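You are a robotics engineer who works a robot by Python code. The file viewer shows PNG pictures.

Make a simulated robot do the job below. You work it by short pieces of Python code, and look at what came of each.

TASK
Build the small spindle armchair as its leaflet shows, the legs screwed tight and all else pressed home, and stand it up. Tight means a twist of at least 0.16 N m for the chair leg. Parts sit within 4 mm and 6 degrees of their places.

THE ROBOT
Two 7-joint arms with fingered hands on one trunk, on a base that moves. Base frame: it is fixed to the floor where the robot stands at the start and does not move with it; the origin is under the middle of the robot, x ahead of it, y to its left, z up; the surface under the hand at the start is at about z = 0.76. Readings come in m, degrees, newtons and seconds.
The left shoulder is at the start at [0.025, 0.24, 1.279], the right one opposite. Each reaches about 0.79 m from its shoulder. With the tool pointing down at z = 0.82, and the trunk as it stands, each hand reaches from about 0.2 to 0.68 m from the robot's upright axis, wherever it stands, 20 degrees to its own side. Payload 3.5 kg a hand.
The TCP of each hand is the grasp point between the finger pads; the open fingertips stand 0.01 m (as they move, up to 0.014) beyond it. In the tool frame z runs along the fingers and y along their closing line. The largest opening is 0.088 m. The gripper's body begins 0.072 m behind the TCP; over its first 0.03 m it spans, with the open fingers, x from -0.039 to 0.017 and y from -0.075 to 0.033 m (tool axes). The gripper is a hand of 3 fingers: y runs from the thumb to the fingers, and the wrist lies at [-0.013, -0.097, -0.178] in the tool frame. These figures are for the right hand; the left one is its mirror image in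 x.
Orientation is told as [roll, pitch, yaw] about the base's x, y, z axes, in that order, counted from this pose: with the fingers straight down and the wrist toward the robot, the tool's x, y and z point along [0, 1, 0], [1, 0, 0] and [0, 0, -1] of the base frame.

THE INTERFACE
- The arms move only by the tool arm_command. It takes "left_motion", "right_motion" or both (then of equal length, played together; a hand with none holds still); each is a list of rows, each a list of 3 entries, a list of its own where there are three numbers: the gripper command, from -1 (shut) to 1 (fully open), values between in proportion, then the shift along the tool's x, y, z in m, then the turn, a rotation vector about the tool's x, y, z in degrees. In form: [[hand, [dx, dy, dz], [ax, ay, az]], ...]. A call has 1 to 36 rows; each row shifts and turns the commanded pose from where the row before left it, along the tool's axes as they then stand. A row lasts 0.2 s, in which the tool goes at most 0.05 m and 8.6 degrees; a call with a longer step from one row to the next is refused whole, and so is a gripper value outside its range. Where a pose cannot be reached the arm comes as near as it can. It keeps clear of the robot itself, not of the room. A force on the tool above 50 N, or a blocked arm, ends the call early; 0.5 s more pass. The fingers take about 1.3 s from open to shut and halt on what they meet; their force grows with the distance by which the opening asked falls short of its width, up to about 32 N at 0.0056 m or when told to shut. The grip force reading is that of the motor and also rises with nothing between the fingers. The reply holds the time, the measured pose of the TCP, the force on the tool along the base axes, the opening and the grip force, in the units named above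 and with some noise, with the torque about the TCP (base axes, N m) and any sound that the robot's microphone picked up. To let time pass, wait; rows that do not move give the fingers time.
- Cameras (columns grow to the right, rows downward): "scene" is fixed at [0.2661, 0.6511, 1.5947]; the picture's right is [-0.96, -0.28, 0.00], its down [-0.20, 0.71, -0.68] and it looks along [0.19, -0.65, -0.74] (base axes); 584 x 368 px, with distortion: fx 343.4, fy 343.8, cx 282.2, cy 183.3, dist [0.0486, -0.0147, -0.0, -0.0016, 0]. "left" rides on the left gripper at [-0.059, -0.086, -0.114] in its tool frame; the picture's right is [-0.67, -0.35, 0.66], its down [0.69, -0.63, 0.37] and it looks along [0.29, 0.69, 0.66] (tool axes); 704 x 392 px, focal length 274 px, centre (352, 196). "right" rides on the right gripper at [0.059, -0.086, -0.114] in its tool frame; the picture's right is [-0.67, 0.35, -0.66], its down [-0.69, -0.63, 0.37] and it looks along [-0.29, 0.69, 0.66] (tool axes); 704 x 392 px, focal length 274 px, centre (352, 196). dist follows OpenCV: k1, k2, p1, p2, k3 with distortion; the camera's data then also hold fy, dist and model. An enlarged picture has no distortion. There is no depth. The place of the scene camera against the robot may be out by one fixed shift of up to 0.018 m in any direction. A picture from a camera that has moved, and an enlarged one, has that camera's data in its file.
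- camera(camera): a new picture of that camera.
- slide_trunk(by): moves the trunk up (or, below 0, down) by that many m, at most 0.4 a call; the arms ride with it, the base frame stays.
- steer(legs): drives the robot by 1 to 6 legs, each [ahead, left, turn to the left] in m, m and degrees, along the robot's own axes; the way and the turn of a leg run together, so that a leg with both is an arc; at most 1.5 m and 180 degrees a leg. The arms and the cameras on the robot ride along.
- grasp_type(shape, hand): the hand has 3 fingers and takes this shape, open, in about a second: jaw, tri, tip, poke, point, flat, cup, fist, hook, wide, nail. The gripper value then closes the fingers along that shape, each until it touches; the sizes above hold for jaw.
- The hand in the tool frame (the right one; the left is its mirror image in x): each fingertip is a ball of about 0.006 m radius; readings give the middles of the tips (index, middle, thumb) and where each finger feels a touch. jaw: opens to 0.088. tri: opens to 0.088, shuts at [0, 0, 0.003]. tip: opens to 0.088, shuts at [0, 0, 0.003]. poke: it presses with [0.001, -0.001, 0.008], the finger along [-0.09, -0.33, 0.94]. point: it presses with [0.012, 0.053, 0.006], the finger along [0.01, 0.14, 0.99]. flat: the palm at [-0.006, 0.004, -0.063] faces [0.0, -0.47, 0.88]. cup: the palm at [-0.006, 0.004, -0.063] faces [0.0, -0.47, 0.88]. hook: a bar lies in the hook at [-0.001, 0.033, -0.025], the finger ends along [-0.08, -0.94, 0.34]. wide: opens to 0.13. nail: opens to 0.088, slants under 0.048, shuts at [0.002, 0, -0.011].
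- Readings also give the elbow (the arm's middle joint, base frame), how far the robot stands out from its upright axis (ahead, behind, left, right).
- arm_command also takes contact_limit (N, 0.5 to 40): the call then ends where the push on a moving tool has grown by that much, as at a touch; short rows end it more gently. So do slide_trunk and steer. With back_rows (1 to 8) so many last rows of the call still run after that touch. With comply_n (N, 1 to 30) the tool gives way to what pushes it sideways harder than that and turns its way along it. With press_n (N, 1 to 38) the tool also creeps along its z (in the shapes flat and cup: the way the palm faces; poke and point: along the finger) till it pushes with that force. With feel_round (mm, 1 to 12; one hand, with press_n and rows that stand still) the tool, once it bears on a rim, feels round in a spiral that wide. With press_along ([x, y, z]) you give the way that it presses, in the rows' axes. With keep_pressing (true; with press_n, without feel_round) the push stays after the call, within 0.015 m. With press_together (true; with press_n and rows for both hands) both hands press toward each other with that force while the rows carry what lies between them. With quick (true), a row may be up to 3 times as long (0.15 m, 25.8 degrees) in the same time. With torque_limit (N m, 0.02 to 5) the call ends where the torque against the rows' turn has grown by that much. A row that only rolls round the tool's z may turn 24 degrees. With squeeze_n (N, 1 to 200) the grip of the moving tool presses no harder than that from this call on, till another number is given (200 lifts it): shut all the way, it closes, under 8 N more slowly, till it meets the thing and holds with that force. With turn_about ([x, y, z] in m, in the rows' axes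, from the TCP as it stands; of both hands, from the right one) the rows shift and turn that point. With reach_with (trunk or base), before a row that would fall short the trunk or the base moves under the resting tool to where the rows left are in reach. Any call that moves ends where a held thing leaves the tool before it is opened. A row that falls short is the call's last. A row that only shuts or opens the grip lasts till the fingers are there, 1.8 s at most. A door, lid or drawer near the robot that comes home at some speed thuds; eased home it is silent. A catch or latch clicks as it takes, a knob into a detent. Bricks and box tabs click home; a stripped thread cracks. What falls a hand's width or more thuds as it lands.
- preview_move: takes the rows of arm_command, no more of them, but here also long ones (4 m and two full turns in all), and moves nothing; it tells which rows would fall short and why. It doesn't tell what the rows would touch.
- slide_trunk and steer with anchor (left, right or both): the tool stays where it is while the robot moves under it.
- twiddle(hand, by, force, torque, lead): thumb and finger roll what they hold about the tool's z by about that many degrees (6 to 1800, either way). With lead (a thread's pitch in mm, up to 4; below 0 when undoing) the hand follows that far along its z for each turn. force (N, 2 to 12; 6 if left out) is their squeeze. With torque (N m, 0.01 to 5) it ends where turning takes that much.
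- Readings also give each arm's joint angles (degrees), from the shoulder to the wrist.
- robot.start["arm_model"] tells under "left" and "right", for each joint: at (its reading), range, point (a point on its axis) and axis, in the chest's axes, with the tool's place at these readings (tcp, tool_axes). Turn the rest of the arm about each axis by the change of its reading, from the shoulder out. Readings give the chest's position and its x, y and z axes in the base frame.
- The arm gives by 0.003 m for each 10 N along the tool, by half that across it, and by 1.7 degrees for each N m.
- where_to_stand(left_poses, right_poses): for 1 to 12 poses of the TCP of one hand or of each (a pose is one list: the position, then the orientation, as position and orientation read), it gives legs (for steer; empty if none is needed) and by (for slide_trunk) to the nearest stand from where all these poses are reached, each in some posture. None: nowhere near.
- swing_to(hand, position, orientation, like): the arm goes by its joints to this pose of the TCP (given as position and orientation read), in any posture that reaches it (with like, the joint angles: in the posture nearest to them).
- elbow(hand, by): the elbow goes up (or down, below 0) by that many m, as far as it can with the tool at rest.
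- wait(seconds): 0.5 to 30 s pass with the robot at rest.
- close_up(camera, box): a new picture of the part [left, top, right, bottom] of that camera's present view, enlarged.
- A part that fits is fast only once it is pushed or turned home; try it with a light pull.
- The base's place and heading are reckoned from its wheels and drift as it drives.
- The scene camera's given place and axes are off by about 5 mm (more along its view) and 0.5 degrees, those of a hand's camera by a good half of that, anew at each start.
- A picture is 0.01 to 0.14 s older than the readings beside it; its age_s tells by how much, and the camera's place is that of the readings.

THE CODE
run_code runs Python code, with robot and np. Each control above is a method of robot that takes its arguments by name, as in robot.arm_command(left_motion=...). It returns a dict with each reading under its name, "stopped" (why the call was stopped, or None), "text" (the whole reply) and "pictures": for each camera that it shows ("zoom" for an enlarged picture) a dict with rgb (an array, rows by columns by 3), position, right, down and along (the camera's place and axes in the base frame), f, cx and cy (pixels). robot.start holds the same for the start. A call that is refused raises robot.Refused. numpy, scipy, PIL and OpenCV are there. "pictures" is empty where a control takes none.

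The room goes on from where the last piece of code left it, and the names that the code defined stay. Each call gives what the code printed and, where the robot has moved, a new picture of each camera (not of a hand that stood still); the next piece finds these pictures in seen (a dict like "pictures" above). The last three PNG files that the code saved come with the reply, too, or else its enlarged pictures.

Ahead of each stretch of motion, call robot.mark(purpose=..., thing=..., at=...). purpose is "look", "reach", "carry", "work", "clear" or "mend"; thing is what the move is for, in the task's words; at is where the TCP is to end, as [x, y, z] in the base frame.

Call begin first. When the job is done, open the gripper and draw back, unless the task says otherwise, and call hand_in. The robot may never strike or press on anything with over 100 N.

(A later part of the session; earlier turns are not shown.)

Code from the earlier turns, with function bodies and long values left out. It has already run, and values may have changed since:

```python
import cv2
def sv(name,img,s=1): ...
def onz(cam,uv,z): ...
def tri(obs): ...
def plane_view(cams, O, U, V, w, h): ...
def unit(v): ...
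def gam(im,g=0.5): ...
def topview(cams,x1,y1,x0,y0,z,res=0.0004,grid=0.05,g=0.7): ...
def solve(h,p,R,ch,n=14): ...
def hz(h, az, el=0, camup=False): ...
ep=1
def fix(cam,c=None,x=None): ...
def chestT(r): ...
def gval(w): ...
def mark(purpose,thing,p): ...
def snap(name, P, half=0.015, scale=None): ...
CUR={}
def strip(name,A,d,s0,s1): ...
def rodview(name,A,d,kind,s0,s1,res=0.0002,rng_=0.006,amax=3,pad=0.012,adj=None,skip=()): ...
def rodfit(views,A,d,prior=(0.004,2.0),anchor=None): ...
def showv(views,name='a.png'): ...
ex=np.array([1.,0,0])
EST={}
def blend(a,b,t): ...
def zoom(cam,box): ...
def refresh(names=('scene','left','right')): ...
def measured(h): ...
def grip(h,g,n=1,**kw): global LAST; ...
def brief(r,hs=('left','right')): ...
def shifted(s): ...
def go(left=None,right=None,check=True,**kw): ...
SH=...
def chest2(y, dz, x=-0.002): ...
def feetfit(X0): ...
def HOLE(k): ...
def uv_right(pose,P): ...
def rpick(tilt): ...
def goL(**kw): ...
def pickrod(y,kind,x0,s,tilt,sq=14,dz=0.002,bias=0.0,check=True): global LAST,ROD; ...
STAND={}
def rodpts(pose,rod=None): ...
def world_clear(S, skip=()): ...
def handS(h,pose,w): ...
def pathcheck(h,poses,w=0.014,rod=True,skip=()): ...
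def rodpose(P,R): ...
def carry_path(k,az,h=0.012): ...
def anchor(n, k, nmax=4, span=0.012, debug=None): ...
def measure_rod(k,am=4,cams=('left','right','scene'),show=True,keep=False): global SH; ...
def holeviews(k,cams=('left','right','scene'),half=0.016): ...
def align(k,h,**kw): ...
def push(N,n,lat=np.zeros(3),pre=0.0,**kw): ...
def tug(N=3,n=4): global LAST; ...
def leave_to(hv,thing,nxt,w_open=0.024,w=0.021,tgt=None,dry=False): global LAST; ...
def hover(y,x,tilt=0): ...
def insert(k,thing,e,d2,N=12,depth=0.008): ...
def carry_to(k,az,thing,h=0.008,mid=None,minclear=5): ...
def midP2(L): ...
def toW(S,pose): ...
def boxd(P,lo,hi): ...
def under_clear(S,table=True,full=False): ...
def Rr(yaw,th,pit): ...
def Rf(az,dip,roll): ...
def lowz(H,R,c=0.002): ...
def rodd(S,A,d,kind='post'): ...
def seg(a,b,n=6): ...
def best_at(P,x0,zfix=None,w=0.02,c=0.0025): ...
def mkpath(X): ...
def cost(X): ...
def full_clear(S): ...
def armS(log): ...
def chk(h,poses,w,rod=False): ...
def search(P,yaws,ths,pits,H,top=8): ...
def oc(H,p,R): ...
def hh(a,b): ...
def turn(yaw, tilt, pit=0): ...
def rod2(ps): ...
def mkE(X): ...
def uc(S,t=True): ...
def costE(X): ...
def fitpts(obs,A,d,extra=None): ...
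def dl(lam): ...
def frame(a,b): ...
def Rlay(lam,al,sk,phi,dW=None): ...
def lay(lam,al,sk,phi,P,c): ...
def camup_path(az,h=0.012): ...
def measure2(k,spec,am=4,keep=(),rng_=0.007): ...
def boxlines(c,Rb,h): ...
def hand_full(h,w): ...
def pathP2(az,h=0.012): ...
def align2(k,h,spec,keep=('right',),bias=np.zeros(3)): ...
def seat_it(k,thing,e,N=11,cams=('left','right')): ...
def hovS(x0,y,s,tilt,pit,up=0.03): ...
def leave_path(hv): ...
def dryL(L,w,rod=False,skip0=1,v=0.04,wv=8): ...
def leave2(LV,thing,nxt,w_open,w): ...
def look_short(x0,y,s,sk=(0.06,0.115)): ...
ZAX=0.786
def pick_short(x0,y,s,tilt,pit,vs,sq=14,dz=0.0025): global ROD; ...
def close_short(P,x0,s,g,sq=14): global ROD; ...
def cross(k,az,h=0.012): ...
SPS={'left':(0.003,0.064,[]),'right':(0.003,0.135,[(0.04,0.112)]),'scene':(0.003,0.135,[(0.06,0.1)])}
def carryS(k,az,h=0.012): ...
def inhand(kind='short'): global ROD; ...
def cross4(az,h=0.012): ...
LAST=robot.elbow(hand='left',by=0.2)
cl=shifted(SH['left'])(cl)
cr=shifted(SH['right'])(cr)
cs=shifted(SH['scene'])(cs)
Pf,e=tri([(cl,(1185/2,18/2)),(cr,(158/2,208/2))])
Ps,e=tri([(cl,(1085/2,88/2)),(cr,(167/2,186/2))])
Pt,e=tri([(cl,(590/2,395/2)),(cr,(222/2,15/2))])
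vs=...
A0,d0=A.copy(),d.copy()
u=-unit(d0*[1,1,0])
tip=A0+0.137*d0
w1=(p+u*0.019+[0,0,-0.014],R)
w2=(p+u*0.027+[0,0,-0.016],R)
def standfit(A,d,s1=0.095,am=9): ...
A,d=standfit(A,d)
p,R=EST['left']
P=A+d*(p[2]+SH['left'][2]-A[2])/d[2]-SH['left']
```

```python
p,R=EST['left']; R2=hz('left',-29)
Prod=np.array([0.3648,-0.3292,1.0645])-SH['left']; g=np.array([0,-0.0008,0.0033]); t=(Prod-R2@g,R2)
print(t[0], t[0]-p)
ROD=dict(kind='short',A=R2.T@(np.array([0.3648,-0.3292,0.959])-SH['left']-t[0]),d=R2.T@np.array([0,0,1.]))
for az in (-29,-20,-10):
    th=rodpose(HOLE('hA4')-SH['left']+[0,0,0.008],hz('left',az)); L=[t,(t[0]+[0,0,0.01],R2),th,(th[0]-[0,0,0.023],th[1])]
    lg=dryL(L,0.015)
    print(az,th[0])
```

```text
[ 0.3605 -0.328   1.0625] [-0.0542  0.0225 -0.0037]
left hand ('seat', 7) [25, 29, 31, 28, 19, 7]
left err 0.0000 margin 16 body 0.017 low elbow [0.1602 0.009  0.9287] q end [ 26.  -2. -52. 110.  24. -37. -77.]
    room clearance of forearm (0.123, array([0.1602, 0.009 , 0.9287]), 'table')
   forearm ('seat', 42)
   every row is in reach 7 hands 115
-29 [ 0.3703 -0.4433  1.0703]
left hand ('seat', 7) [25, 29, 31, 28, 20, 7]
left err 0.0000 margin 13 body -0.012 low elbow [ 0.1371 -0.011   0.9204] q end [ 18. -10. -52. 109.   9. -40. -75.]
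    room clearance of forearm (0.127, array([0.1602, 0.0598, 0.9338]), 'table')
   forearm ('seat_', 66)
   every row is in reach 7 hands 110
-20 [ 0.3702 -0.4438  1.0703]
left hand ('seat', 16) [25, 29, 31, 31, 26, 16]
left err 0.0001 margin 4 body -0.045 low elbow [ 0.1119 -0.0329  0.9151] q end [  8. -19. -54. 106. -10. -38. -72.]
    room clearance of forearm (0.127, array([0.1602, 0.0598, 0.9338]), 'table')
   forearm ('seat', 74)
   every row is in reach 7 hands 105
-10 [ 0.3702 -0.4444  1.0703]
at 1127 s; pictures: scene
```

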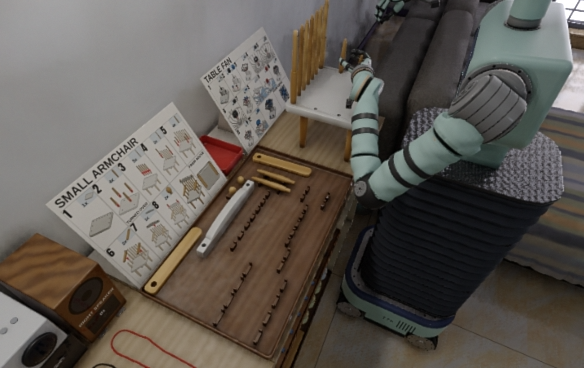

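```python
t=(t[0]+[0,0,0.001],t[1])
mark('reach','short arm spindle',t[0])
mid=(p-0.02*R[:,2]+[0,0,-0.001],R)
go(left=[mid,t],v=0.009,hold=2,smooth=1,quiet=True); EST['left']=measured('left'); brief(LAST,['left']); refresh(); A,d=standfit(A,d,s1=0.09,am=3)
p,R=EST['left']; P=A+d*(p[2]+SH['left'][2]-A[2])/d[2]-SH['left']; print('rod in tool',R.T@(P-p), LAST.get('left_touch'),LAST['left_fingertips'])
print(anchor('left','hA4'),anchor('right','hA4'))
zz=snap('left',p,half=0.03); sv('b.png',gam(zz['rgb'],0.7))
```

```text
t 1128.6 stopped: None | trunk [-0.282, 0.173]
  left T [ 0.3607 -0.3277  1.0621] rpy [  90.4    0.  -118.9] F [0.9 0.5 0.6] mean [ 0.32  0.01 -0.35] M [ 0.    0.04 -0.02] w 0.0352 grip 0.0 q [22, 18, -46, 131, 35, -40, -75]
[ 0.3643 -0.3301  0.9592] [-0.0013  0.0011  1.    ] 0.1 [np.float64(7.8), np.float64(7.0)]
[ 0.3643 -0.3301  0.9592] [-0.0009  0.0019  1.    ] 0.1 [np.float64(7.7), np.float64(7.0)]
rod in tool [-0.     -0.0002  0.0034] None [[-0.0053, 0.0239, 0.0032], [0.0096, 0.0241, 0.003], [-0.0004, -0.0256, 0.0026]]
(array([0., 0., 0.]), []) (array([-0.001 , -0.0004,  0.0001]), ['A4', 'A2', 'A1'])
at 1129 s; pictures: scene, left, a.png, b.png
```

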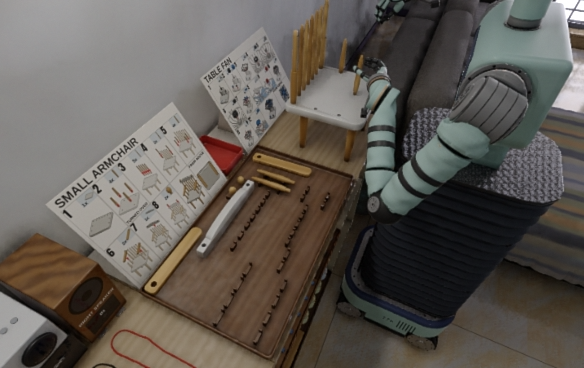

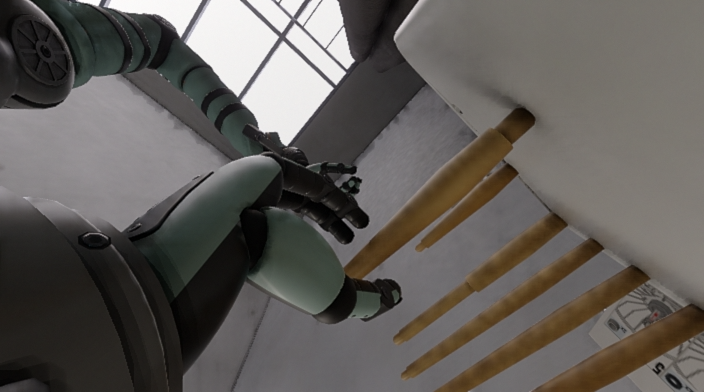

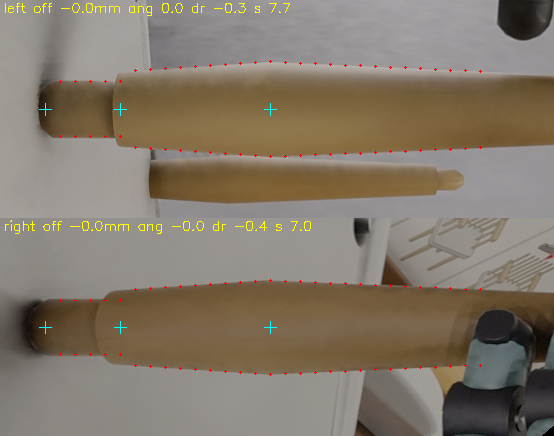

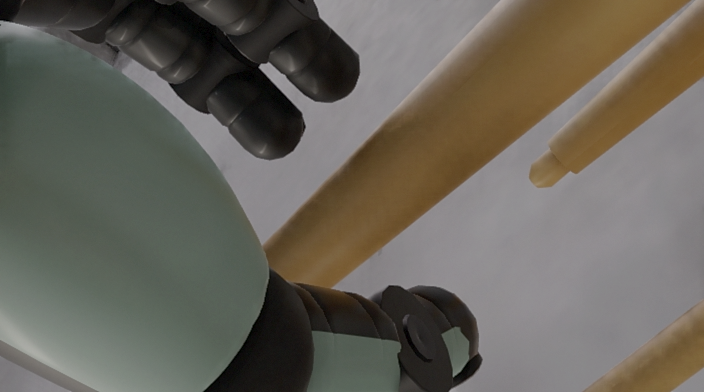

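```python
grip('left',-1,n=2,squeeze_n=7); EST['left']=measured('left'); print(LAST.get('left_touch'))
refresh(); A,d=standfit(A,d,s1=0.085,am=4)
p,R=EST['left']; P=A+d*(p[2]+SH['left'][2]-A[2])/d[2]-SH['left']; print('rod in tool',R.T@(P-p))
```

```text
t 1130.5 stopped: None | trunk [-0.282, 0.173]
  left T [ 0.3607 -0.3277  1.062 ] rpy [  90.4   -0.  -119. ] F [0.4 0.2 0.3] mean [-0.04 -0.03 -0.02] M [ 0.01 -0.02  0.  ] w 0.0072 grip 7.0 q [22, 18, -46, 131, 35, -40, -75]
     touch [[-0.0046, 0.006, 0.0047], [0.0092, 0.0034, 0.0048], [-0.001, -0.0076, 0.004]]
     tips [[-0.0055, 0.0098, 0.0031], [0.0094, 0.0076, 0.0043], [0.0005, -0.0122, 0.0035]]
[[-0.0046, 0.006, 0.0047], [0.0092, 0.0034, 0.0048], [-0.001, -0.0076, 0.004]]
[ 0.3584 -0.3364  0.9594] [0.0694 0.0556 0.996 ] 5.1 [np.float64(7.6), np.float64(6.7)]
[ 0.3583 -0.3365  0.9594] [0.0708 0.0572 0.9959] 5.2 [np.float64(7.8), np.float64(7.3)]
rod in tool [-0.     -0.0005  0.005 ]
at 1131 s; pictures: scene, left, a.png
```

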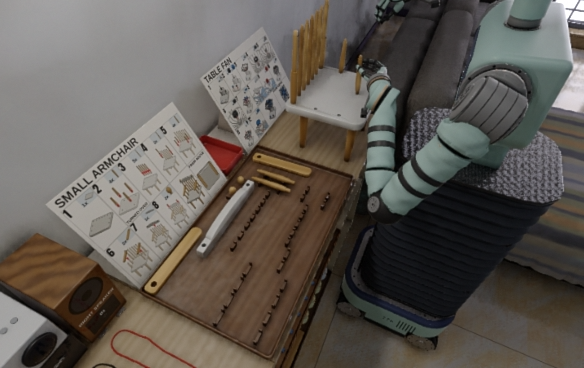

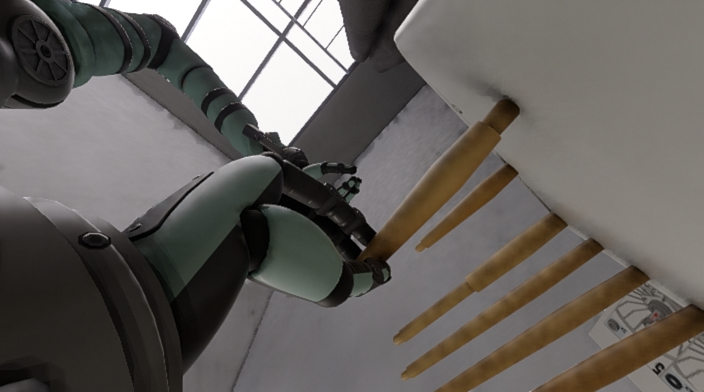

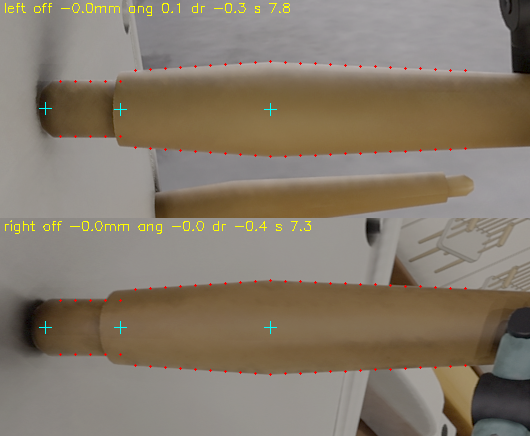

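```python
LAST=robot.wait(seconds=2.0); brief(LAST,['left']); print(LAST['left_fingertips'])
refresh(); A,d=standfit(A,d,s1=0.085,am=4)
EST['left']=measured('left'); p,R=EST['left']; P=A+d*(p[2]+SH['left'][2]-A[2])/d[2]-SH['left']; print('rod in tool',R.T@(P-p),R.T@d)
```

```text
t 1132.5 stopped: None | trunk [-0.282, 0.173]
  left T [ 0.3607 -0.3277  1.062 ] rpy [  90.4   -0.  -119. ] F [0.3 0.2 0.2] mean [ 0.16 -0.03  0.65] M [ 0.02  0.03 -0.01] w 0.0077 grip 7.4 q [22, 18, -46, 131, 35, -40, -75]
     touch [[-0.0055, 0.0045, 0.0037], [0.0092, 0.003, 0.0033], [0.0001, -0.0085, 0.004]]
[[-0.0043, 0.0089, 0.0027], [0.0086, 0.0072, 0.0041], [-0.0006, -0.0131, 0.0027]]
[ 0.3584 -0.3363  0.9594] [0.0716 0.0623 0.9955] 5.4 [np.float64(7.6), np.float64(7.2)]
[ 0.3584 -0.3363  0.9594] [0.0714 0.0615 0.9956] 5.4 [np.float64(7.8), np.float64(7.3)]
rod in tool [-0.     -0.0011  0.0048] [ 0.9953 -0.0886  0.0393]
at 1133 s; pictures: scene, a.png
```

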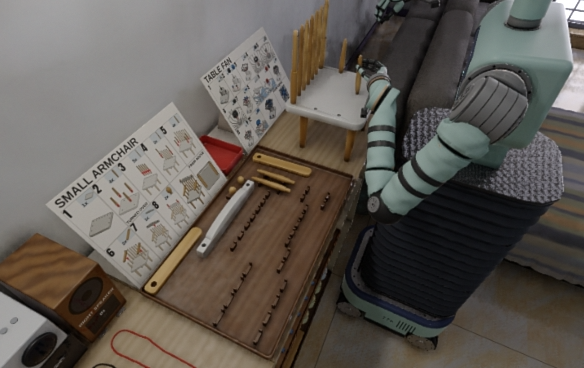

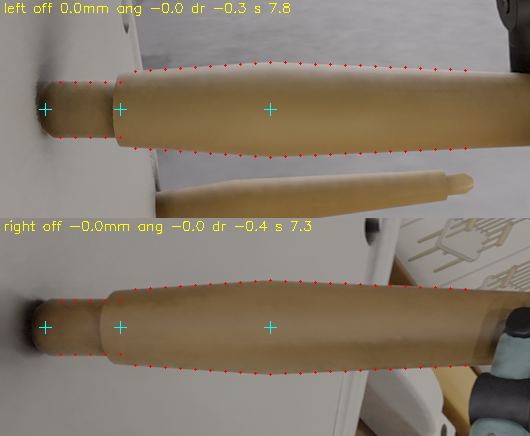

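```python
ROD=dict(kind='short',A=R.T@(A-SH['left']-p),d=R.T@d); print(ROD)
th=rodpose(HOLE('hA4')-SH['left']+[0,0,0.006],hz('left',-30))
up=blend((p,R),th,0.15); up[0][2]=p[2]+0.010; m=blend((p,R),th,0.85); m[0][2]=th[0][2]+0.004
L=[up,m,th]; dryL(L+[(th[0]-[0,0,0.021],th[1])],0.012,v=0.02)
mark('carry','short arm spindle',th[0])
go(left=L,v=0.02,w=4,hold=1,smooth=1,quiet=True); EST['left']=measured('left'); brief(LAST,['left'])
print(SPS)
e,d2,ok=measure2('hA4',{'left':(0.003,0.085,[]),'right':(0.003,0.085,[])},am=5); holeviews('hA4',('left','right'))
```

```text
{'kind': 'short', 'A': array([-0.1052,  0.0083,  0.0006]), 'd': array([ 0.9953, -0.0886,  0.0393])}
left hand ('seat', 10) [31, 33, 34, 34, 30, 20, 10]
left err 0.0002 margin 17 body 0.027 low elbow [0.1615 0.0391 0.9312] q end [ 29.  -0. -53. 110.  24. -38. -78.]
    room clearance of forearm (0.121, array([ 0.1736, -0.0149,  0.9358]), 'table')
   forearm ('seat_', 40)
   every row is in reach 8 hands 116
t 1134.3 stopped: None | trunk [-0.282, 0.173]
  left T [ 0.3708 -0.443   1.067 ] rpy [  92.     5.2 -119.4] F [ 0.2 -0.8 -0.1] M [0.04 0.03 0.01] w 0.0077 grip 6.8 q [31, -1, -52, 113, 24, -44, -74]
     touch [[-0.0053, 0.0048, 0.004], [0.0088, 0.0031, 0.0035], [-0.0001, -0.0085, 0.004]]
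{'left': (0.003, 0.064, []), 'right': (0.003, 0.135, [(0.04, 0.112)]), 'scene': (0.003, 0.135, [(0.06, 0.1)])}
 left:[ 0.8 -0.4  2.3]['A4'] right:[-0.6 -0.2 -0.5]['A4']
   tilt [-0.4 -0.2] end - hole mm [1.3 0.2 5.9] in hand [-0.1053  0.0073  0.0015] [ 0.9961 -0.0832  0.0294] [('l', 7.7, 0.0), ('r', 7.4, -0.0)]
at 1134 s; pictures: scene, left, a.png, b.png
```

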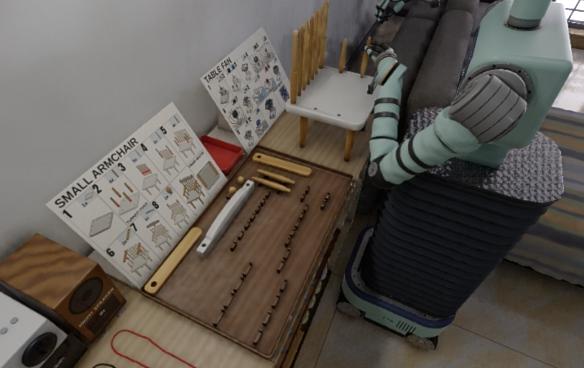

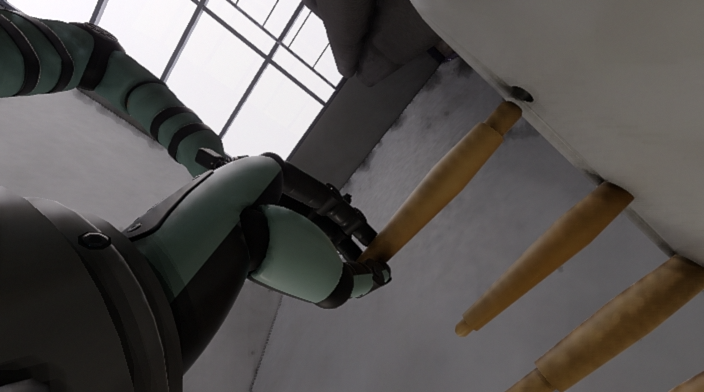

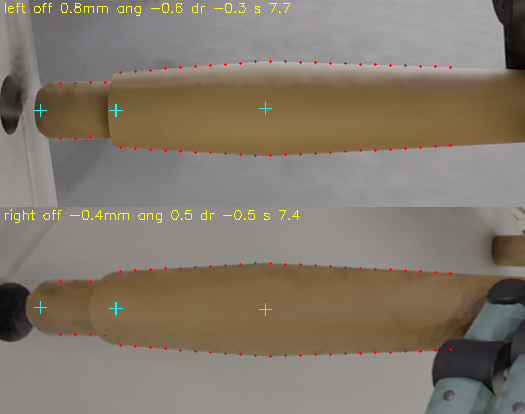

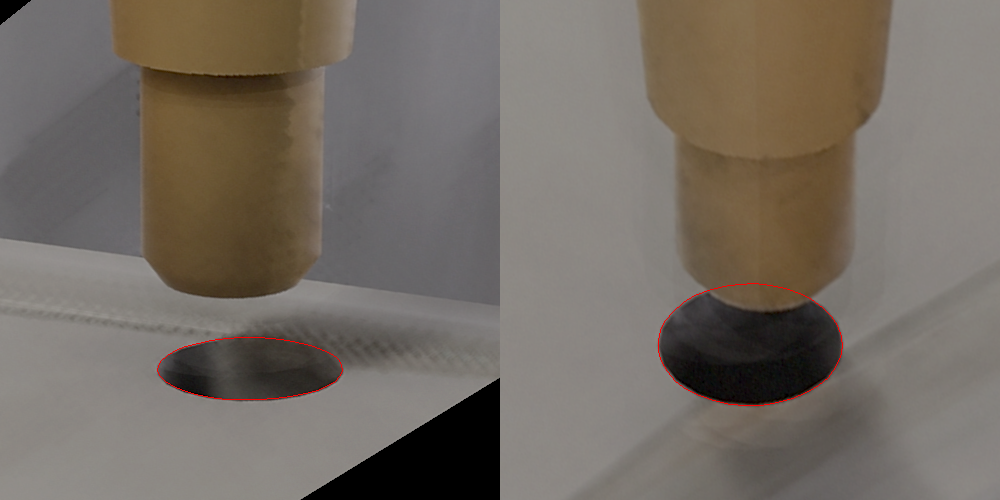

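```python
p,R=EST['left']; t=p-e*[1,1,0]*0.9; mark('work','short arm spindle',t-[0,0,e[2]+0.014])
go(left=[(t-[0,0,0.003],R),(t-[0,0,e[2]+0.007],R)],v=0.0025,contact_limit=3,quiet=True); EST['left']=measured('left'); brief(LAST,['left']); print(LAST.get('heard'))
refresh(); holeviews('hA4',('left','right'))
if not LAST['stopped']:
    push(11,7,squeeze_n=14); refresh(); holeviews('hA4',('left','right'))
```

```text
t 1135.9 stopped: None | trunk [-0.282, 0.173]
  left T [ 0.3687 -0.4433  1.0546] rpy [  91.9    5.1 -119.6] F [-0.2 -1.2 -1.5] M [-0.02  0.01 -0.02] w 0.0077 grip 7.7 q [30, 0, -53, 112, 23, -41, -75]
     touch [[-0.0054, 0.0057, 0.0043], [0.0087, 0.0027, 0.0043], [0.0001, -0.0087, 0.0035]]
None
t 1137.8 stopped: None | trunk [-0.282, 0.173]
  left T [ 0.3683 -0.4423  1.0429] rpy [  92.2    5.  -119.6] F [-0.1  0.1  9.1] mean [0.35 0.02 4.66] M [-0.05 -0.06 -0.03] w 0.0057 grip 13.6 q [29, 0, -54, 110, 22, -38, -76]
     touch [[-0.006, 0.0033, 0.0038], [0.0074, 0.0032, 0.0042], [0.0026, -0.0097, 0.0045]]
  + heard snap
     went mm [ -0.5   0.7 -11.4] tips [[-0.0051, 0.0081, 0.0027], [0.0089, 0.005, 0.0035], [0.0012, -0.0142, 0.0024]] ['heard: snap']
at 1138 s; pictures: scene, left, b.png
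```

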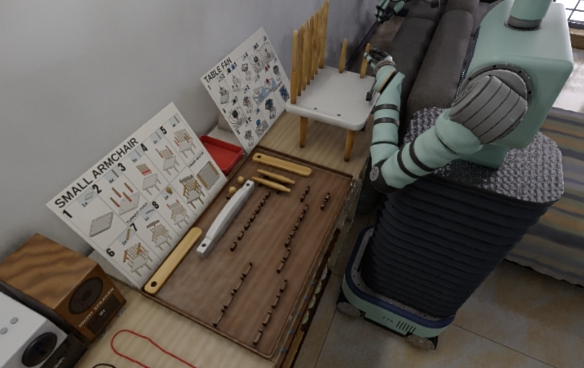

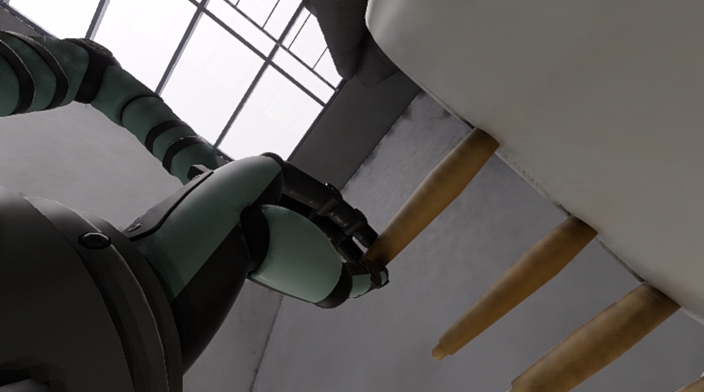

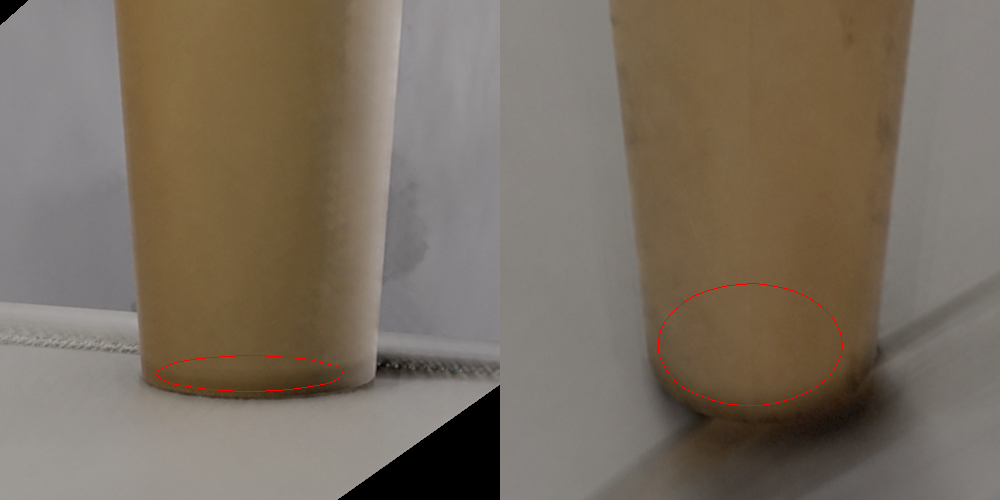

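```python
STAND['hA4']='short'
for n in ['x0','y','s','tilt','pit','ZAX','EXTRA','w']: print(n,globals().get(n))
refresh()
```

```text
x0 [42, 44, -40]
y -0.195
s 0.08200110693606914
tilt None
pit 40
ZAX 0.786
EXTRA []
w [[ 0.0093  0.0039 -0.117 ]
 [ 0.0103  0.0096 -0.1172]
 [ 0.0113  0.0154 -0.1173]
 [ 0.0123  0.0212 -0.1174]
 [ 0.0133  0.0269 -0.1176]
 [ 0.0133  0.0269 -0.1176]
 [ 0.0115  0.0334 -0.1177]
 [ 0.0096  0.0398 -0.1179]
 [ 0.0078  0.0463 -0.118 ]
 [ 0.006   0.0528 -0.1182]
 [ 0.006   0.0528 -0.1182]
 [ 0.0002  0.0589 -0.1184]
 [-0.0055  0.0651 -0.1185]
 [-0.0113  0.0713 -0.1187]
 [-0.0171  0.0775 -0.1189]
 [ 0.0094  0.0035 -0.134 ]
 [ 0.0104  0.0092 -0.1341]
 [ 0.0114  0.015  -0.1343]
 [ 0.0124  0.0208 -0.1344]
 [ 0.0134  0.0265 -0.1345]
 [ 0.0134  0.0265 -0.1345]
 [ 0.0115  0.033  -0.1347]
 [ 0.0097  0.0394 -0.1349]
 [ 0.0079  0.0459 -0.135 ]
 [ 0.0061  0.0523 -0.1352]
 [ 0.0061  0.0523 -0.1352]
 [ 0.0003  0.0585 -0.1354]
 [-0.0055  0.0647 -0.1355]
 [-0.0112  0.0709 -0.1357]
 [-0.017   0.0771 -0.1359]
 [-0.0237  0.0769 -0.1269]
 [-0.0422  0.0784 -0.1285]
 [-0.0606  0.0798 -0.1301]
 [-0.0791  0.0812 -0.1318]
 [-0.0975  0.0827 -0.1334]
 [-0.0975  0.0827 -0.1334]
 [-0.116   0.0887 -0.1348]
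 [-0.1345  0.0947 -0.1363]
 [-0.153   0.1007 -0.1378]
 [-0.1715  0.1068 -0.1393]
 [-0.1303  0.0586 -0.0659]
 [-0.1558  0.065  -0.0532]
 [-0.1505  0.0654 -0.0662]
 [-0.1486  0.0719 -0.0811]
 [-0.1467  0.0784 -0.096 ]
 [-0.1448  0.0848 -0.1109]
 [-0.1429  0.0913 -0.1258]
 [-0.0336  0.0089 -0.1233]
 [-0.0427  0.0155 -0.1235]
 [-0.0519  0.0221 -0.1237]
 [-0.061   0.0287 -0.1239]
 [-0.0701  0.0352 -0.1241]
 [-0.0701  0.0352 -0.1241]
 [-0.0742  0.0473 -0.1244]
 [-0.0782  0.0594 -0.1247]
 [-0.0054 -0.0048 -0.1229]
 [-0.0176  0.0043 -0.1231]
 [-0.0281  0.0761 -0.1509]
 [-0.0496  0.0694 -0.1509]
 [-0.0701  0.0749 -0.1511]
 [-0.0981  0.0537 -0.1247]
 [-0.4095  0.2153 -0.2577]
 [-0.3698  0.1972 -0.238 ]
 [-0.3301  0.1791 -0.2182]
 [-0.2904  0.161  -0.1984]
 [-0.2508  0.143  -0.1786]
 [-0.2111  0.1249 -0.1589]
 [-0.1714  0.1068 -0.1391]]
at 1138 s; pictures: none, as the robot has not moved
```

```python
z=zoom('scene',[225,140,335,210]); z['name']='scene'; z['ep']=ep
sv('a.png',topview([z],0.66,0.13,0.38,-0.16,0.786,res=0.0003))
for y0,yn in ((0.010,-0.027),(-0.027,0.010)):
    for tilt in (-12,-9,-6,-3,0,3,6,9,12):
        R=Rr(0,tilt,0); P=np.array([0.4395+0.08,y0,ZAX]); t=(P-R@np.array([0,-0.0012,0.004]),R)
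        out=[]
        for w_ in (0.0148,0.018,0.022):
            S=toW(hand_full('left',w_),t); out.append((round(rodd(S,np.array([0.4395,yn,ZAX]),ex,'short')*1000,1),round(rodd(S,np.array([0.4395,y0,ZAX]),ex,'short')*1000,1),round((S[:,2]-S[:,3]).min(),4)))
        print(y0,tilt,out)
```

```text
0.01 -12 [(np.float64(-2.9), np.float64(-1.9), np.float64(0.7774)), (np.float64(-3.5), np.float64(-0.3), np.float64(0.7771)), (np.float64(-4.5), np.float64(1.7), np.float64(0.7767))]
0.01 -9 [(np.float64(-1.1), np.float64(-1.9), np.float64(0.7782)), (np.float64(-1.8), np.float64(-0.3), np.float64(0.7779)), (np.float64(-3.0), np.float64(1.7), np.float64(0.7776))]
0.01 -6 [(np.float64(0.7), np.float64(-1.9), np.float64(0.779)), (np.float64(-0.3), np.float64(-0.3), np.float64(0.7788)), (np.float64(-1.9), np.float64(1.7), np.float64(0.7786))]
0.01 -3 [(np.float64(2.0), np.float64(-1.9), np.float64(0.7797)), (np.float64(0.8), np.float64(-0.3), np.float64(0.7796)), (np.float64(-0.7), np.float64(1.7), np.float64(0.7795))]
0.01 0 [(np.float64(3.1), np.float64(-1.9), np.float64(0.7805)), (np.float64(1.9), np.float64(-0.3), np.float64(0.7805)), (np.float64(0.6), np.float64(1.7), np.float64(0.7805))]
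0.01 3 [(np.float64(4.2), np.float64(-1.9), np.float64(0.7803)), (np.float64(3.1), np.float64(-0.3), np.float64(0.7802)), (np.float64(1.7), np.float64(1.7), np.float64(0.7801))]
0.01 6 [(np.float64(5.4), np.float64(-1.9), np.float64(0.7796)), (np.float64(4.1), np.float64(-0.3), np.float64(0.7794)), (np.float64(2.6), np.float64(1.7), np.float64(0.7792))]
0.01 9 [(np.float64(6.2), np.float64(-1.9), np.float64(0.7789)), (np.float64(5.0), np.float64(-0.3), np.float64(0.7787)), (np.float64(3.5), np.float64(1.7), np.float64(0.7783))]
0.01 12 [(np.float64(7.1), np.float64(-1.9), np.float64(0.7782)), (np.float64(5.9), np.float64(-0.3), np.float64(0.7779)), (np.float64(4.4), np.float64(1.7), np.float64(0.7775))]
-0.027 -12 [(np.float64(9.7), np.float64(-1.9), np.float64(0.7774)), (np.float64(8.2), np.float64(-0.3), np.float64(0.7771)), (np.float64(6.4), np.float64(1.7), np.float64(0.7767))]
-0.027 -9 [(np.float64(9.4), np.float64(-1.9), np.float64(0.7782)), (np.float64(7.9), np.float64(-0.3), np.float64(0.7779)), (np.float64(6.0), np.float64(1.7), np.float64(0.7776))]
-0.027 -6 [(np.float64(9.1), np.float64(-1.9), np.float64(0.779)), (np.float64(7.5), np.float64(-0.3), np.float64(0.7788)), (np.float64(5.6), np.float64(1.7), np.float64(0.7786))]
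-0.027 -3 [(np.float64(8.8), np.float64(-1.9), np.float64(0.7797)), (np.float64(7.3), np.float64(-0.3), np.float64(0.7796)), (np.float64(5.3), np.float64(1.7), np.float64(0.7795))]
-0.027 0 [(np.float64(8.6), np.float64(-1.9), np.float64(0.7805)), (np.float64(7.0), np.float64(-0.3), np.float64(0.7805)), (np.float64(5.1), np.float64(1.7), np.float64(0.7805))]
-0.027 3 [(np.float64(7.4), np.float64(-1.9), np.float64(0.7803)), (np.float64(6.2), np.float64(-0.3), np.float64(0.7802)), (np.float64(4.7), np.float64(1.7), np.float64(0.7801))]
-0.027 6 [(np.float64(6.1), np.float64(-1.9), np.float64(0.7796)), (np.float64(4.8), np.float64(-0.3), np.float64(0.7794)), (np.float64(3.3), np.float64(1.7), np.float64(0.7792))]
-0.027 9 [(np.float64(4.2), np.float64(-1.9), np.float64(0.7789)), (np.float64(3.5), np.float64(-0.3), np.float64(0.7787)), (np.float64(1.9), np.float64(1.7), np.float64(0.7783))]
-0.027 12 [(np.float64(2.2), np.float64(-1.9), np.float64(0.7782)), (np.float64(1.9), np.float64(-0.3), np.float64(0.7779)), (np.float64(0.5), np.float64(1.7), np.float64(0.7775))]
at 1138 s; pictures: a.png
```

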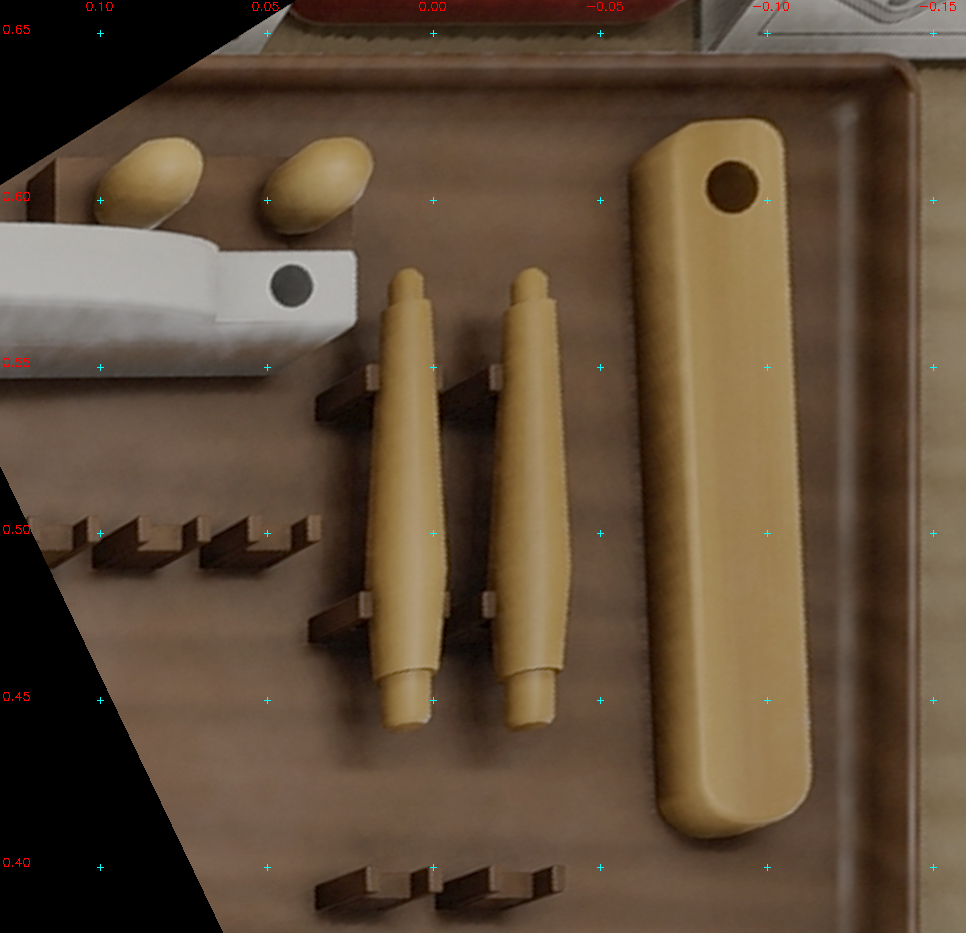

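```python
x0,y0,s0,tilt=0.4395,-0.027,0.079,2
hv=hovS(x0,y0,s0,tilt,0); LV=leave_path(hv)
for a in LV: print(np.round(a[0],3))
lg=dryL(LV+[(hv[0]-[0,0,0.03],hv[1])],0.03,skip0=2)
R=Rr(0,tilt,0); P=np.array([x0+s0,y0,ZAX]); t=(P-R@np.array([0,-0.0012,0.004]),R)
S=toW(hand_full('left',0.022),t); print((boxd(S[:,:3],[0.41,-0.11,0.7],[0.623,-0.072,0.787])-S[:,3]).min())
```

```text
[ 0.328 -0.421  1.056]
[ 0.328 -0.27   1.09 ]
[ 0.423 -0.06   1.03 ]
[ 0.518 -0.031  0.887]
[ 0.518 -0.026  0.817]
left hand ('tray', -8) [55, 79, 103, 111, 104, 94, 85, 87, 97, 102, 96, 95, 98, 71, 33, -1, -8]
left err 0.0189 margin 3 body -0.035 low elbow [0.1371 0.0017 0.92  ] q end [  43.    7.   24.   53.   74. -120.  -57.]
    room clearance of forearm (0.117, array([0.531 , 0.0771, 0.9619]), 'table')
   forearm ('seat', 96)
   left hand would fall short: row 6, 7 (row 6: the arm would meet the robot's body; short by 0.032 m and 5.0 degrees; another posture of the arm reaches the last pose; with reach_with the robot looks for a place from which the rows are in reach) 19 hands 128
0.015915507891194232
at 1138 s; pictures: scene
```

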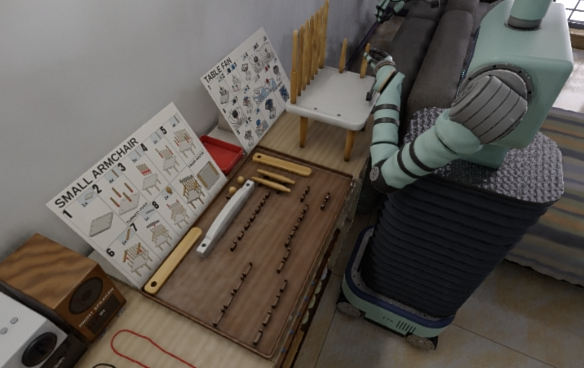

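```python
def leaveA(hv,xm=0.39):
    p,R=EST['left']; a=(p-0.035*unit(R[:,2]*[1,1,0])+[0,0,0.014],R); m=blend(a,hv,0.12); m[0][:]=[xm,-0.29,1.085]
    m0=blend(a,hv,0.35); m0[0][:]=[xm+0.04,-0.14,1.075]
    m1=blend(a,hv,0.7); m1[0][:]=[0.5*(m0[0][0]+hv[0][0]),-0.05,0.99]; m2=blend(a,hv,0.95); m2[0][:]=hv[0]+[0,-0.002,0.06]
    return [a,m,m0,m1,m2,hv]
LV=leaveA(hv); lg=dryL(LV+[t],0.03,skip0=2)
for l in lg: print(np.round(l[0],4),np.round(l[2],3),np.round(l[3],3),np.round(l[5]))
ch=chestT(LAST); print(ch)
for dz in (0,-0.04,-0.08):
    o=solve('left',t[0],t[1],chest2(-0.2345,dz)); print(dz,[(np.round(a[1]),round(a[2],3)) for a in o[:3]])
```

```text
left hand ('tray', -7) [39, 51, 64, 87, 97, 91, 91, 89, 88, 87, 92, 95, 96, 99, 70, 33, 1, -7]
left err 0.0001 margin 8 body 0.060 low elbow [0.168  0.022  0.9329] q end [ 47.  36. -41.  54. 119. -82. -61.]
    room clearance of forearm (0.119, array([0.531 , 0.075 , 0.9644]), 'table')
   forearm ('seat', 75)
   every row is in reach 20 hands 126
0.0 0.06 [0.168 0.022 0.933] [ 27.   9. -49. 127.  31. -51. -69.]
0.0 0.089 [0.179 0.05  0.941] [ 28.  15. -44. 130.  39. -54. -66.]
0.0 0.111 [0.187 0.081 0.953] [ 29.  21. -39. 133.  46. -56. -63.]
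0.0 0.13 [0.192 0.112 0.967] [ 30.  27. -34. 135.  55. -58. -60.]
0.0001 0.15 [0.192 0.145 0.985] [ 30.  33. -29. 136.  63. -59. -56.]
0.0 0.173 [0.189 0.178 1.006] [ 30.  40. -25. 135.  73. -59. -55.]
0.0 0.188 [0.182 0.205 1.027] [ 30.  47. -21. 133.  82. -59. -55.]
0.0 0.197 [0.178 0.222 1.045] [ 30.  52. -20. 130.  90. -60. -55.]
0.0 0.202 [0.179 0.231 1.059] [ 31.  55. -20. 126.  96. -62. -53.]
0.0 0.204 [0.182 0.236 1.07 ] [ 32.  57. -22. 120. 102. -64. -52.]
0.0 0.205 [0.188 0.238 1.079] [ 34.  58. -24. 114. 108. -67. -51.]
0.0 0.203 [0.197 0.234 1.083] [ 37.  57. -27. 107. 112. -71. -50.]
0.0 0.198 [0.212 0.222 1.08 ] [ 40.  55. -32.  98. 115. -75. -50.]
0.0 0.191 [0.229 0.205 1.076] [ 43.  51. -36.  88. 118. -78. -49.]
0.0001 0.181 [0.247 0.183 1.071] [ 47.  47. -39.  76. 121. -82. -50.]
0.0 0.172 [0.255 0.163 1.059] [ 47.  43. -41.  67. 121. -83. -53.]
0.0 0.165 [0.26  0.146 1.049] [ 47.  39. -41.  59. 120. -83. -57.]
0.0 0.159 [0.261 0.135 1.042] [ 47.  36. -41.  54. 119. -82. -61.]
(array([-0.0085, -0.2331,  1.2066]), array([[ 0.9967,  0.0028,  0.0809],
       [-0.0027,  1.    , -0.0016],
       [-0.081 ,  0.0014,  0.9967]]))
0 [(array([ 42.,  28., -21.,  54., 105., -95., -57.]), np.float64(0.144)), (array([  77.,   42., -117.,   55.,  -21.,   54.,   55.]), np.float64(0.161)), (array([  42.,    7.,   22.,   54.,   75., -120.,  -56.]), np.float64(0.099))]
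-0.04 [(array([  41.,   30.,  -16.,   66.,  106., -103.,  -45.]), np.float64(0.149)), (array([ 46.,  41., -37.,  67., 118., -86., -51.]), np.float64(0.169)), (array([  45.,   39.,  -33.,   66., -117.,   89.,   78.]), np.float64(0.167))]
-0.08 [(array([  41.,   30.,  -10.,   75.,  109., -112.,  -35.]), np.float64(0.151)), (array([  41.,   15.,   10.,   75.,  101., -134.,  -29.]), np.float64(0.117)), (array([ 44.,  40., -25.,  76., 115., -98., -40.]), np.float64(0.17))]
at 1138 s; pictures: scene
```

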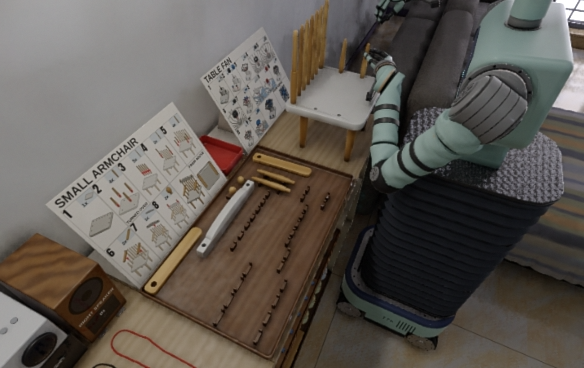

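```python
leave2(LV,'short arm spindle','short arm spindle',0.034,0.022)
dy,vs=look_short(x0,y0,s0,(0.064,0.135))
```

```text
t 1140.4 stopped: None | trunk [-0.282, 0.173]
  left T [ 0.3678 -0.4423  1.0452] rpy [  92.2    5.1 -119.6] F [-1.1 -0.6  0.1] mean [-0.66  0.32  0.29] M [-0.    0.01 -0.02] w 0.0337 grip 0.0 q [29, 1, -54, 111, 22, -38, -76]
     tips [[-0.0055, 0.0221, 0.0037], [0.0097, 0.023, 0.0029], [-0.0003, -0.0242, 0.0018]]
t 1144.6 stopped: None | trunk [-0.282, 0.173]
  left T [ 0.5193 -0.0261  0.8125] rpy [ -0.2  -2.4 -90.1] F [0.6 0.5 1.2] M [-0.   -0.03  0.01] w 0.0205 grip 0.1 q [49, 41, -45, 60, 123, -81, -58]
   off target left [ 0.7 -0.5 -4.1] mm [-0.4  0.2 -0.2] elbow [0.2625 0.1509 1.0585]
[('left', np.float64(2.2), np.float64(6.7), array([ 0.  ,  0.85, -0.53])), ('right', np.float64(-2.8), np.float64(0.3), array([-0.  ,  0.53,  0.85]))] dy 2.6
at 1145 s; pictures: scene, left, a.png
```

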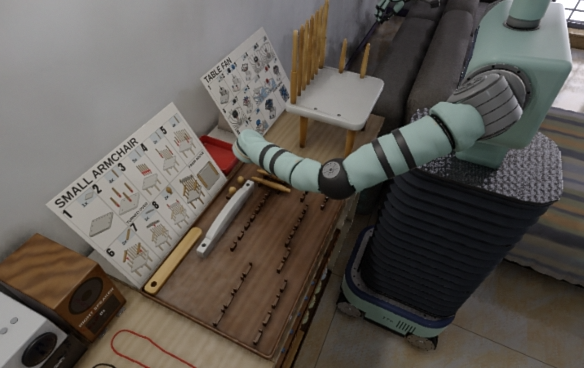

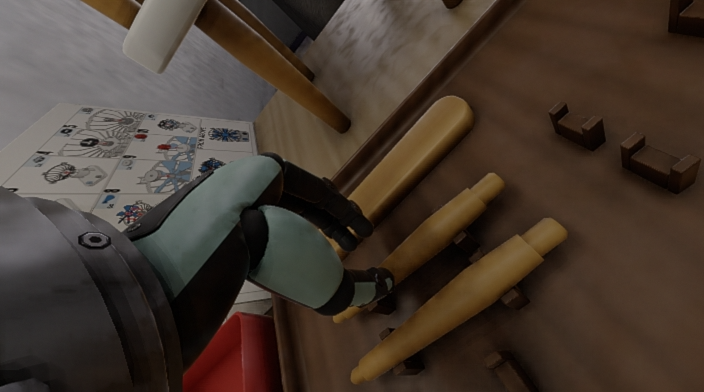

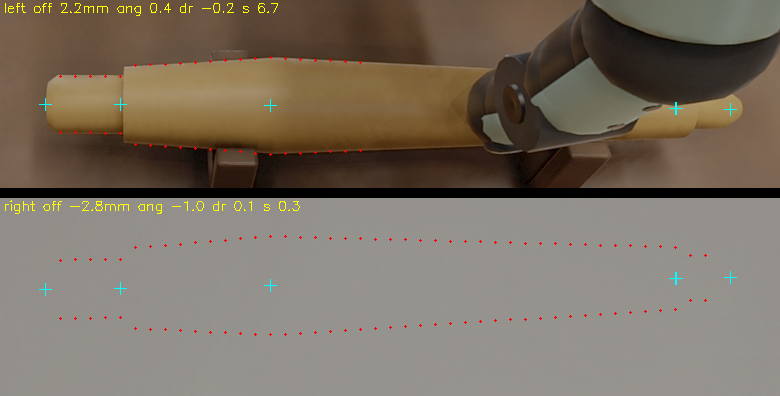

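```python
def stripim(A,d,s0,s1,res=0.0001,hw=0.013,name='left'):
    zs=strip(name,A,d,s0,s1); cs=[fix(z) for z in zs]; C=cs[0]['position']; n=unit(np.cross(d,A-C))
    return plane_view(cs,A+s0*d-hw*n,res*d,res*n,int((s1-s0)/res),int(2*hw/res)),C,n
ims=[]
for yy in (-0.027,0.010):
    A=np.array([x0,yy,0.7865]); v=rodview('left',A,ex,'short',0.003,0.064 if yy<0 else 0.135,rng_=0.005,amax=1.5)
    A=A+np.array([0,1,0])*(v['a']-v['b']*v['sm'])/v['n'][1]; d=unit(ex+np.array([0,1,0])*v['b']/v['n'][1]); print(A,d)
    im,C,n=stripim(A,d,-0.01,0.15); o=gam(im,0.6).copy()
    for s_ in (0,0.015,0.045,0.126,0.137): cv2.line(o,(int((s_+0.01)/0.0001),0),(int((s_+0.01)/0.0001),260),(0,255,255),1)
    ims.append(o)
sv('a.png',np.vstack(ims)); print(C)
```

```text
[ 0.4395 -0.0251  0.7865] [1.     0.0077 0.    ]
[0.4395 0.0121 0.7865] [1.     0.0072 0.    ]
[0.4587 0.063  0.9305]
at 1145 s; pictures: a.png
```

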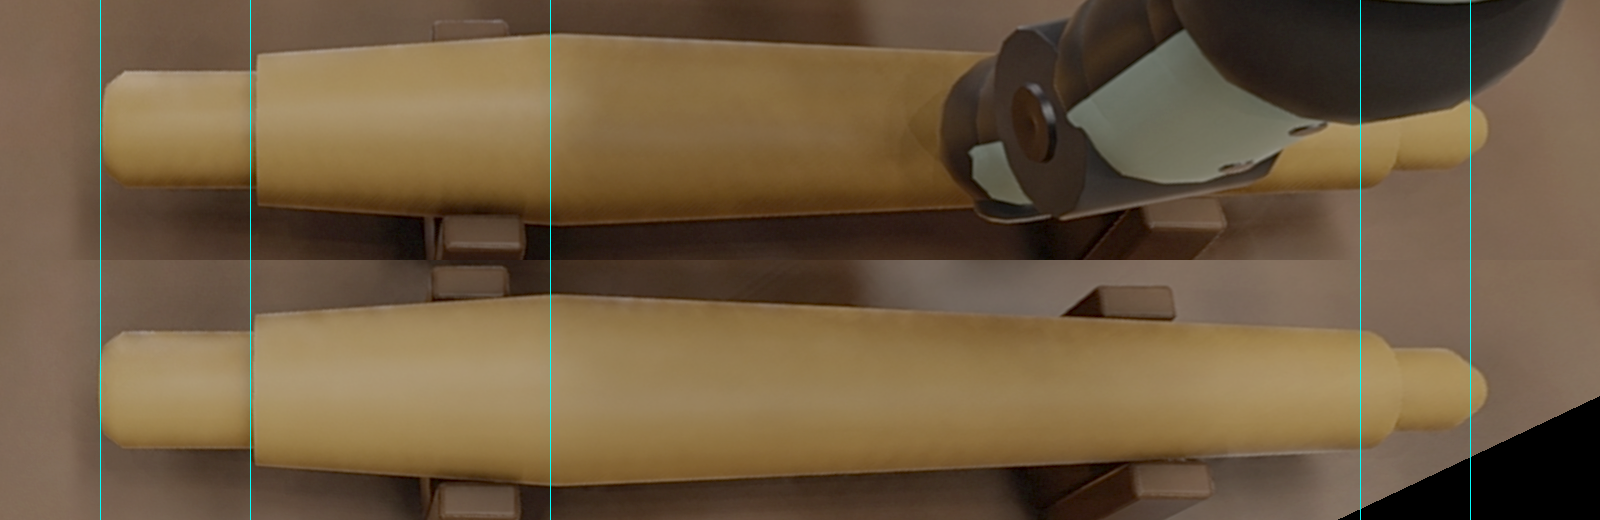

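```python
R=Rr(0,tilt,0); g=np.array([0,-0.0010,0.0036]); P=np.array([x0+s0,-0.0247,0.786]); t=P-R@g
go(left=[(t-R[:,2]*0.014,R)],v=0.012,quiet=True); go(left=[(t,R)],v=0.007,contact_limit=3,hold=1,quiet=True); assert not LAST['stopped']
EST['left']=measured('left'); p,R=EST['left']; er=R.T@(P-p)-g; print('off',np.round(er*1000,1))
if abs(er[2])>0.0009 or abs(er[1])>0.002:
    go(left=[(p+0.8*R@(er*[0,1,1]),R)],v=0.003,quiet=True); EST['left']=measured('left'); p,R=EST['left']; print('off',np.round((R.T@(P-p)-g)*1000,1))
grip('left',-1,n=2,squeeze_n=7.9); EST['left']=measured('left'); p,R=EST['left']
A=P-s0*ex; refresh(('left',)); v=rodview('left',A,ex,'short',0.003,s0-0.018,rng_=0.005,amax=6); showv([v]); print(round(v['a']*1000,1),round(np.degrees(v['b']),1))
ROD=dict(kind='short',A=R.T@(A-p),d=R.T@ex); print(ROD)
```

```text
off [-0.2  0.2  1.3]
off [-0.1  0.2  0.8]
t 1148.6 stopped: None | trunk [-0.282, 0.173]
  left T [ 0.5187 -0.025   0.7898] rpy [  0.1  -2.  -89.6] F [-1.3  0.4 -1.1] mean [-0.03  0.01 -0.06] M [-0.03  0.01 -0.04] w 0.011 grip 7.5 q [48, 38, -45, 56, 122, -80, -61]
     touch [[-0.0059, 0.0069, 0.0034], [0.0089, 0.0067, 0.0021], [0.0001, -0.0089, 0.0031]]
     tips [[-0.005, 0.0112, 0.0033], [0.0098, 0.0114, 0.003], [-0.0002, -0.0133, 0.0024]]
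-0.8 -0.7
{'kind': 'short', 'A': array([-0.0792, -0.0013,  0.0043]), 'd': array([1.    , 0.0062, 0.002 ])}
at 1149 s; pictures: scene, left, a.png
```

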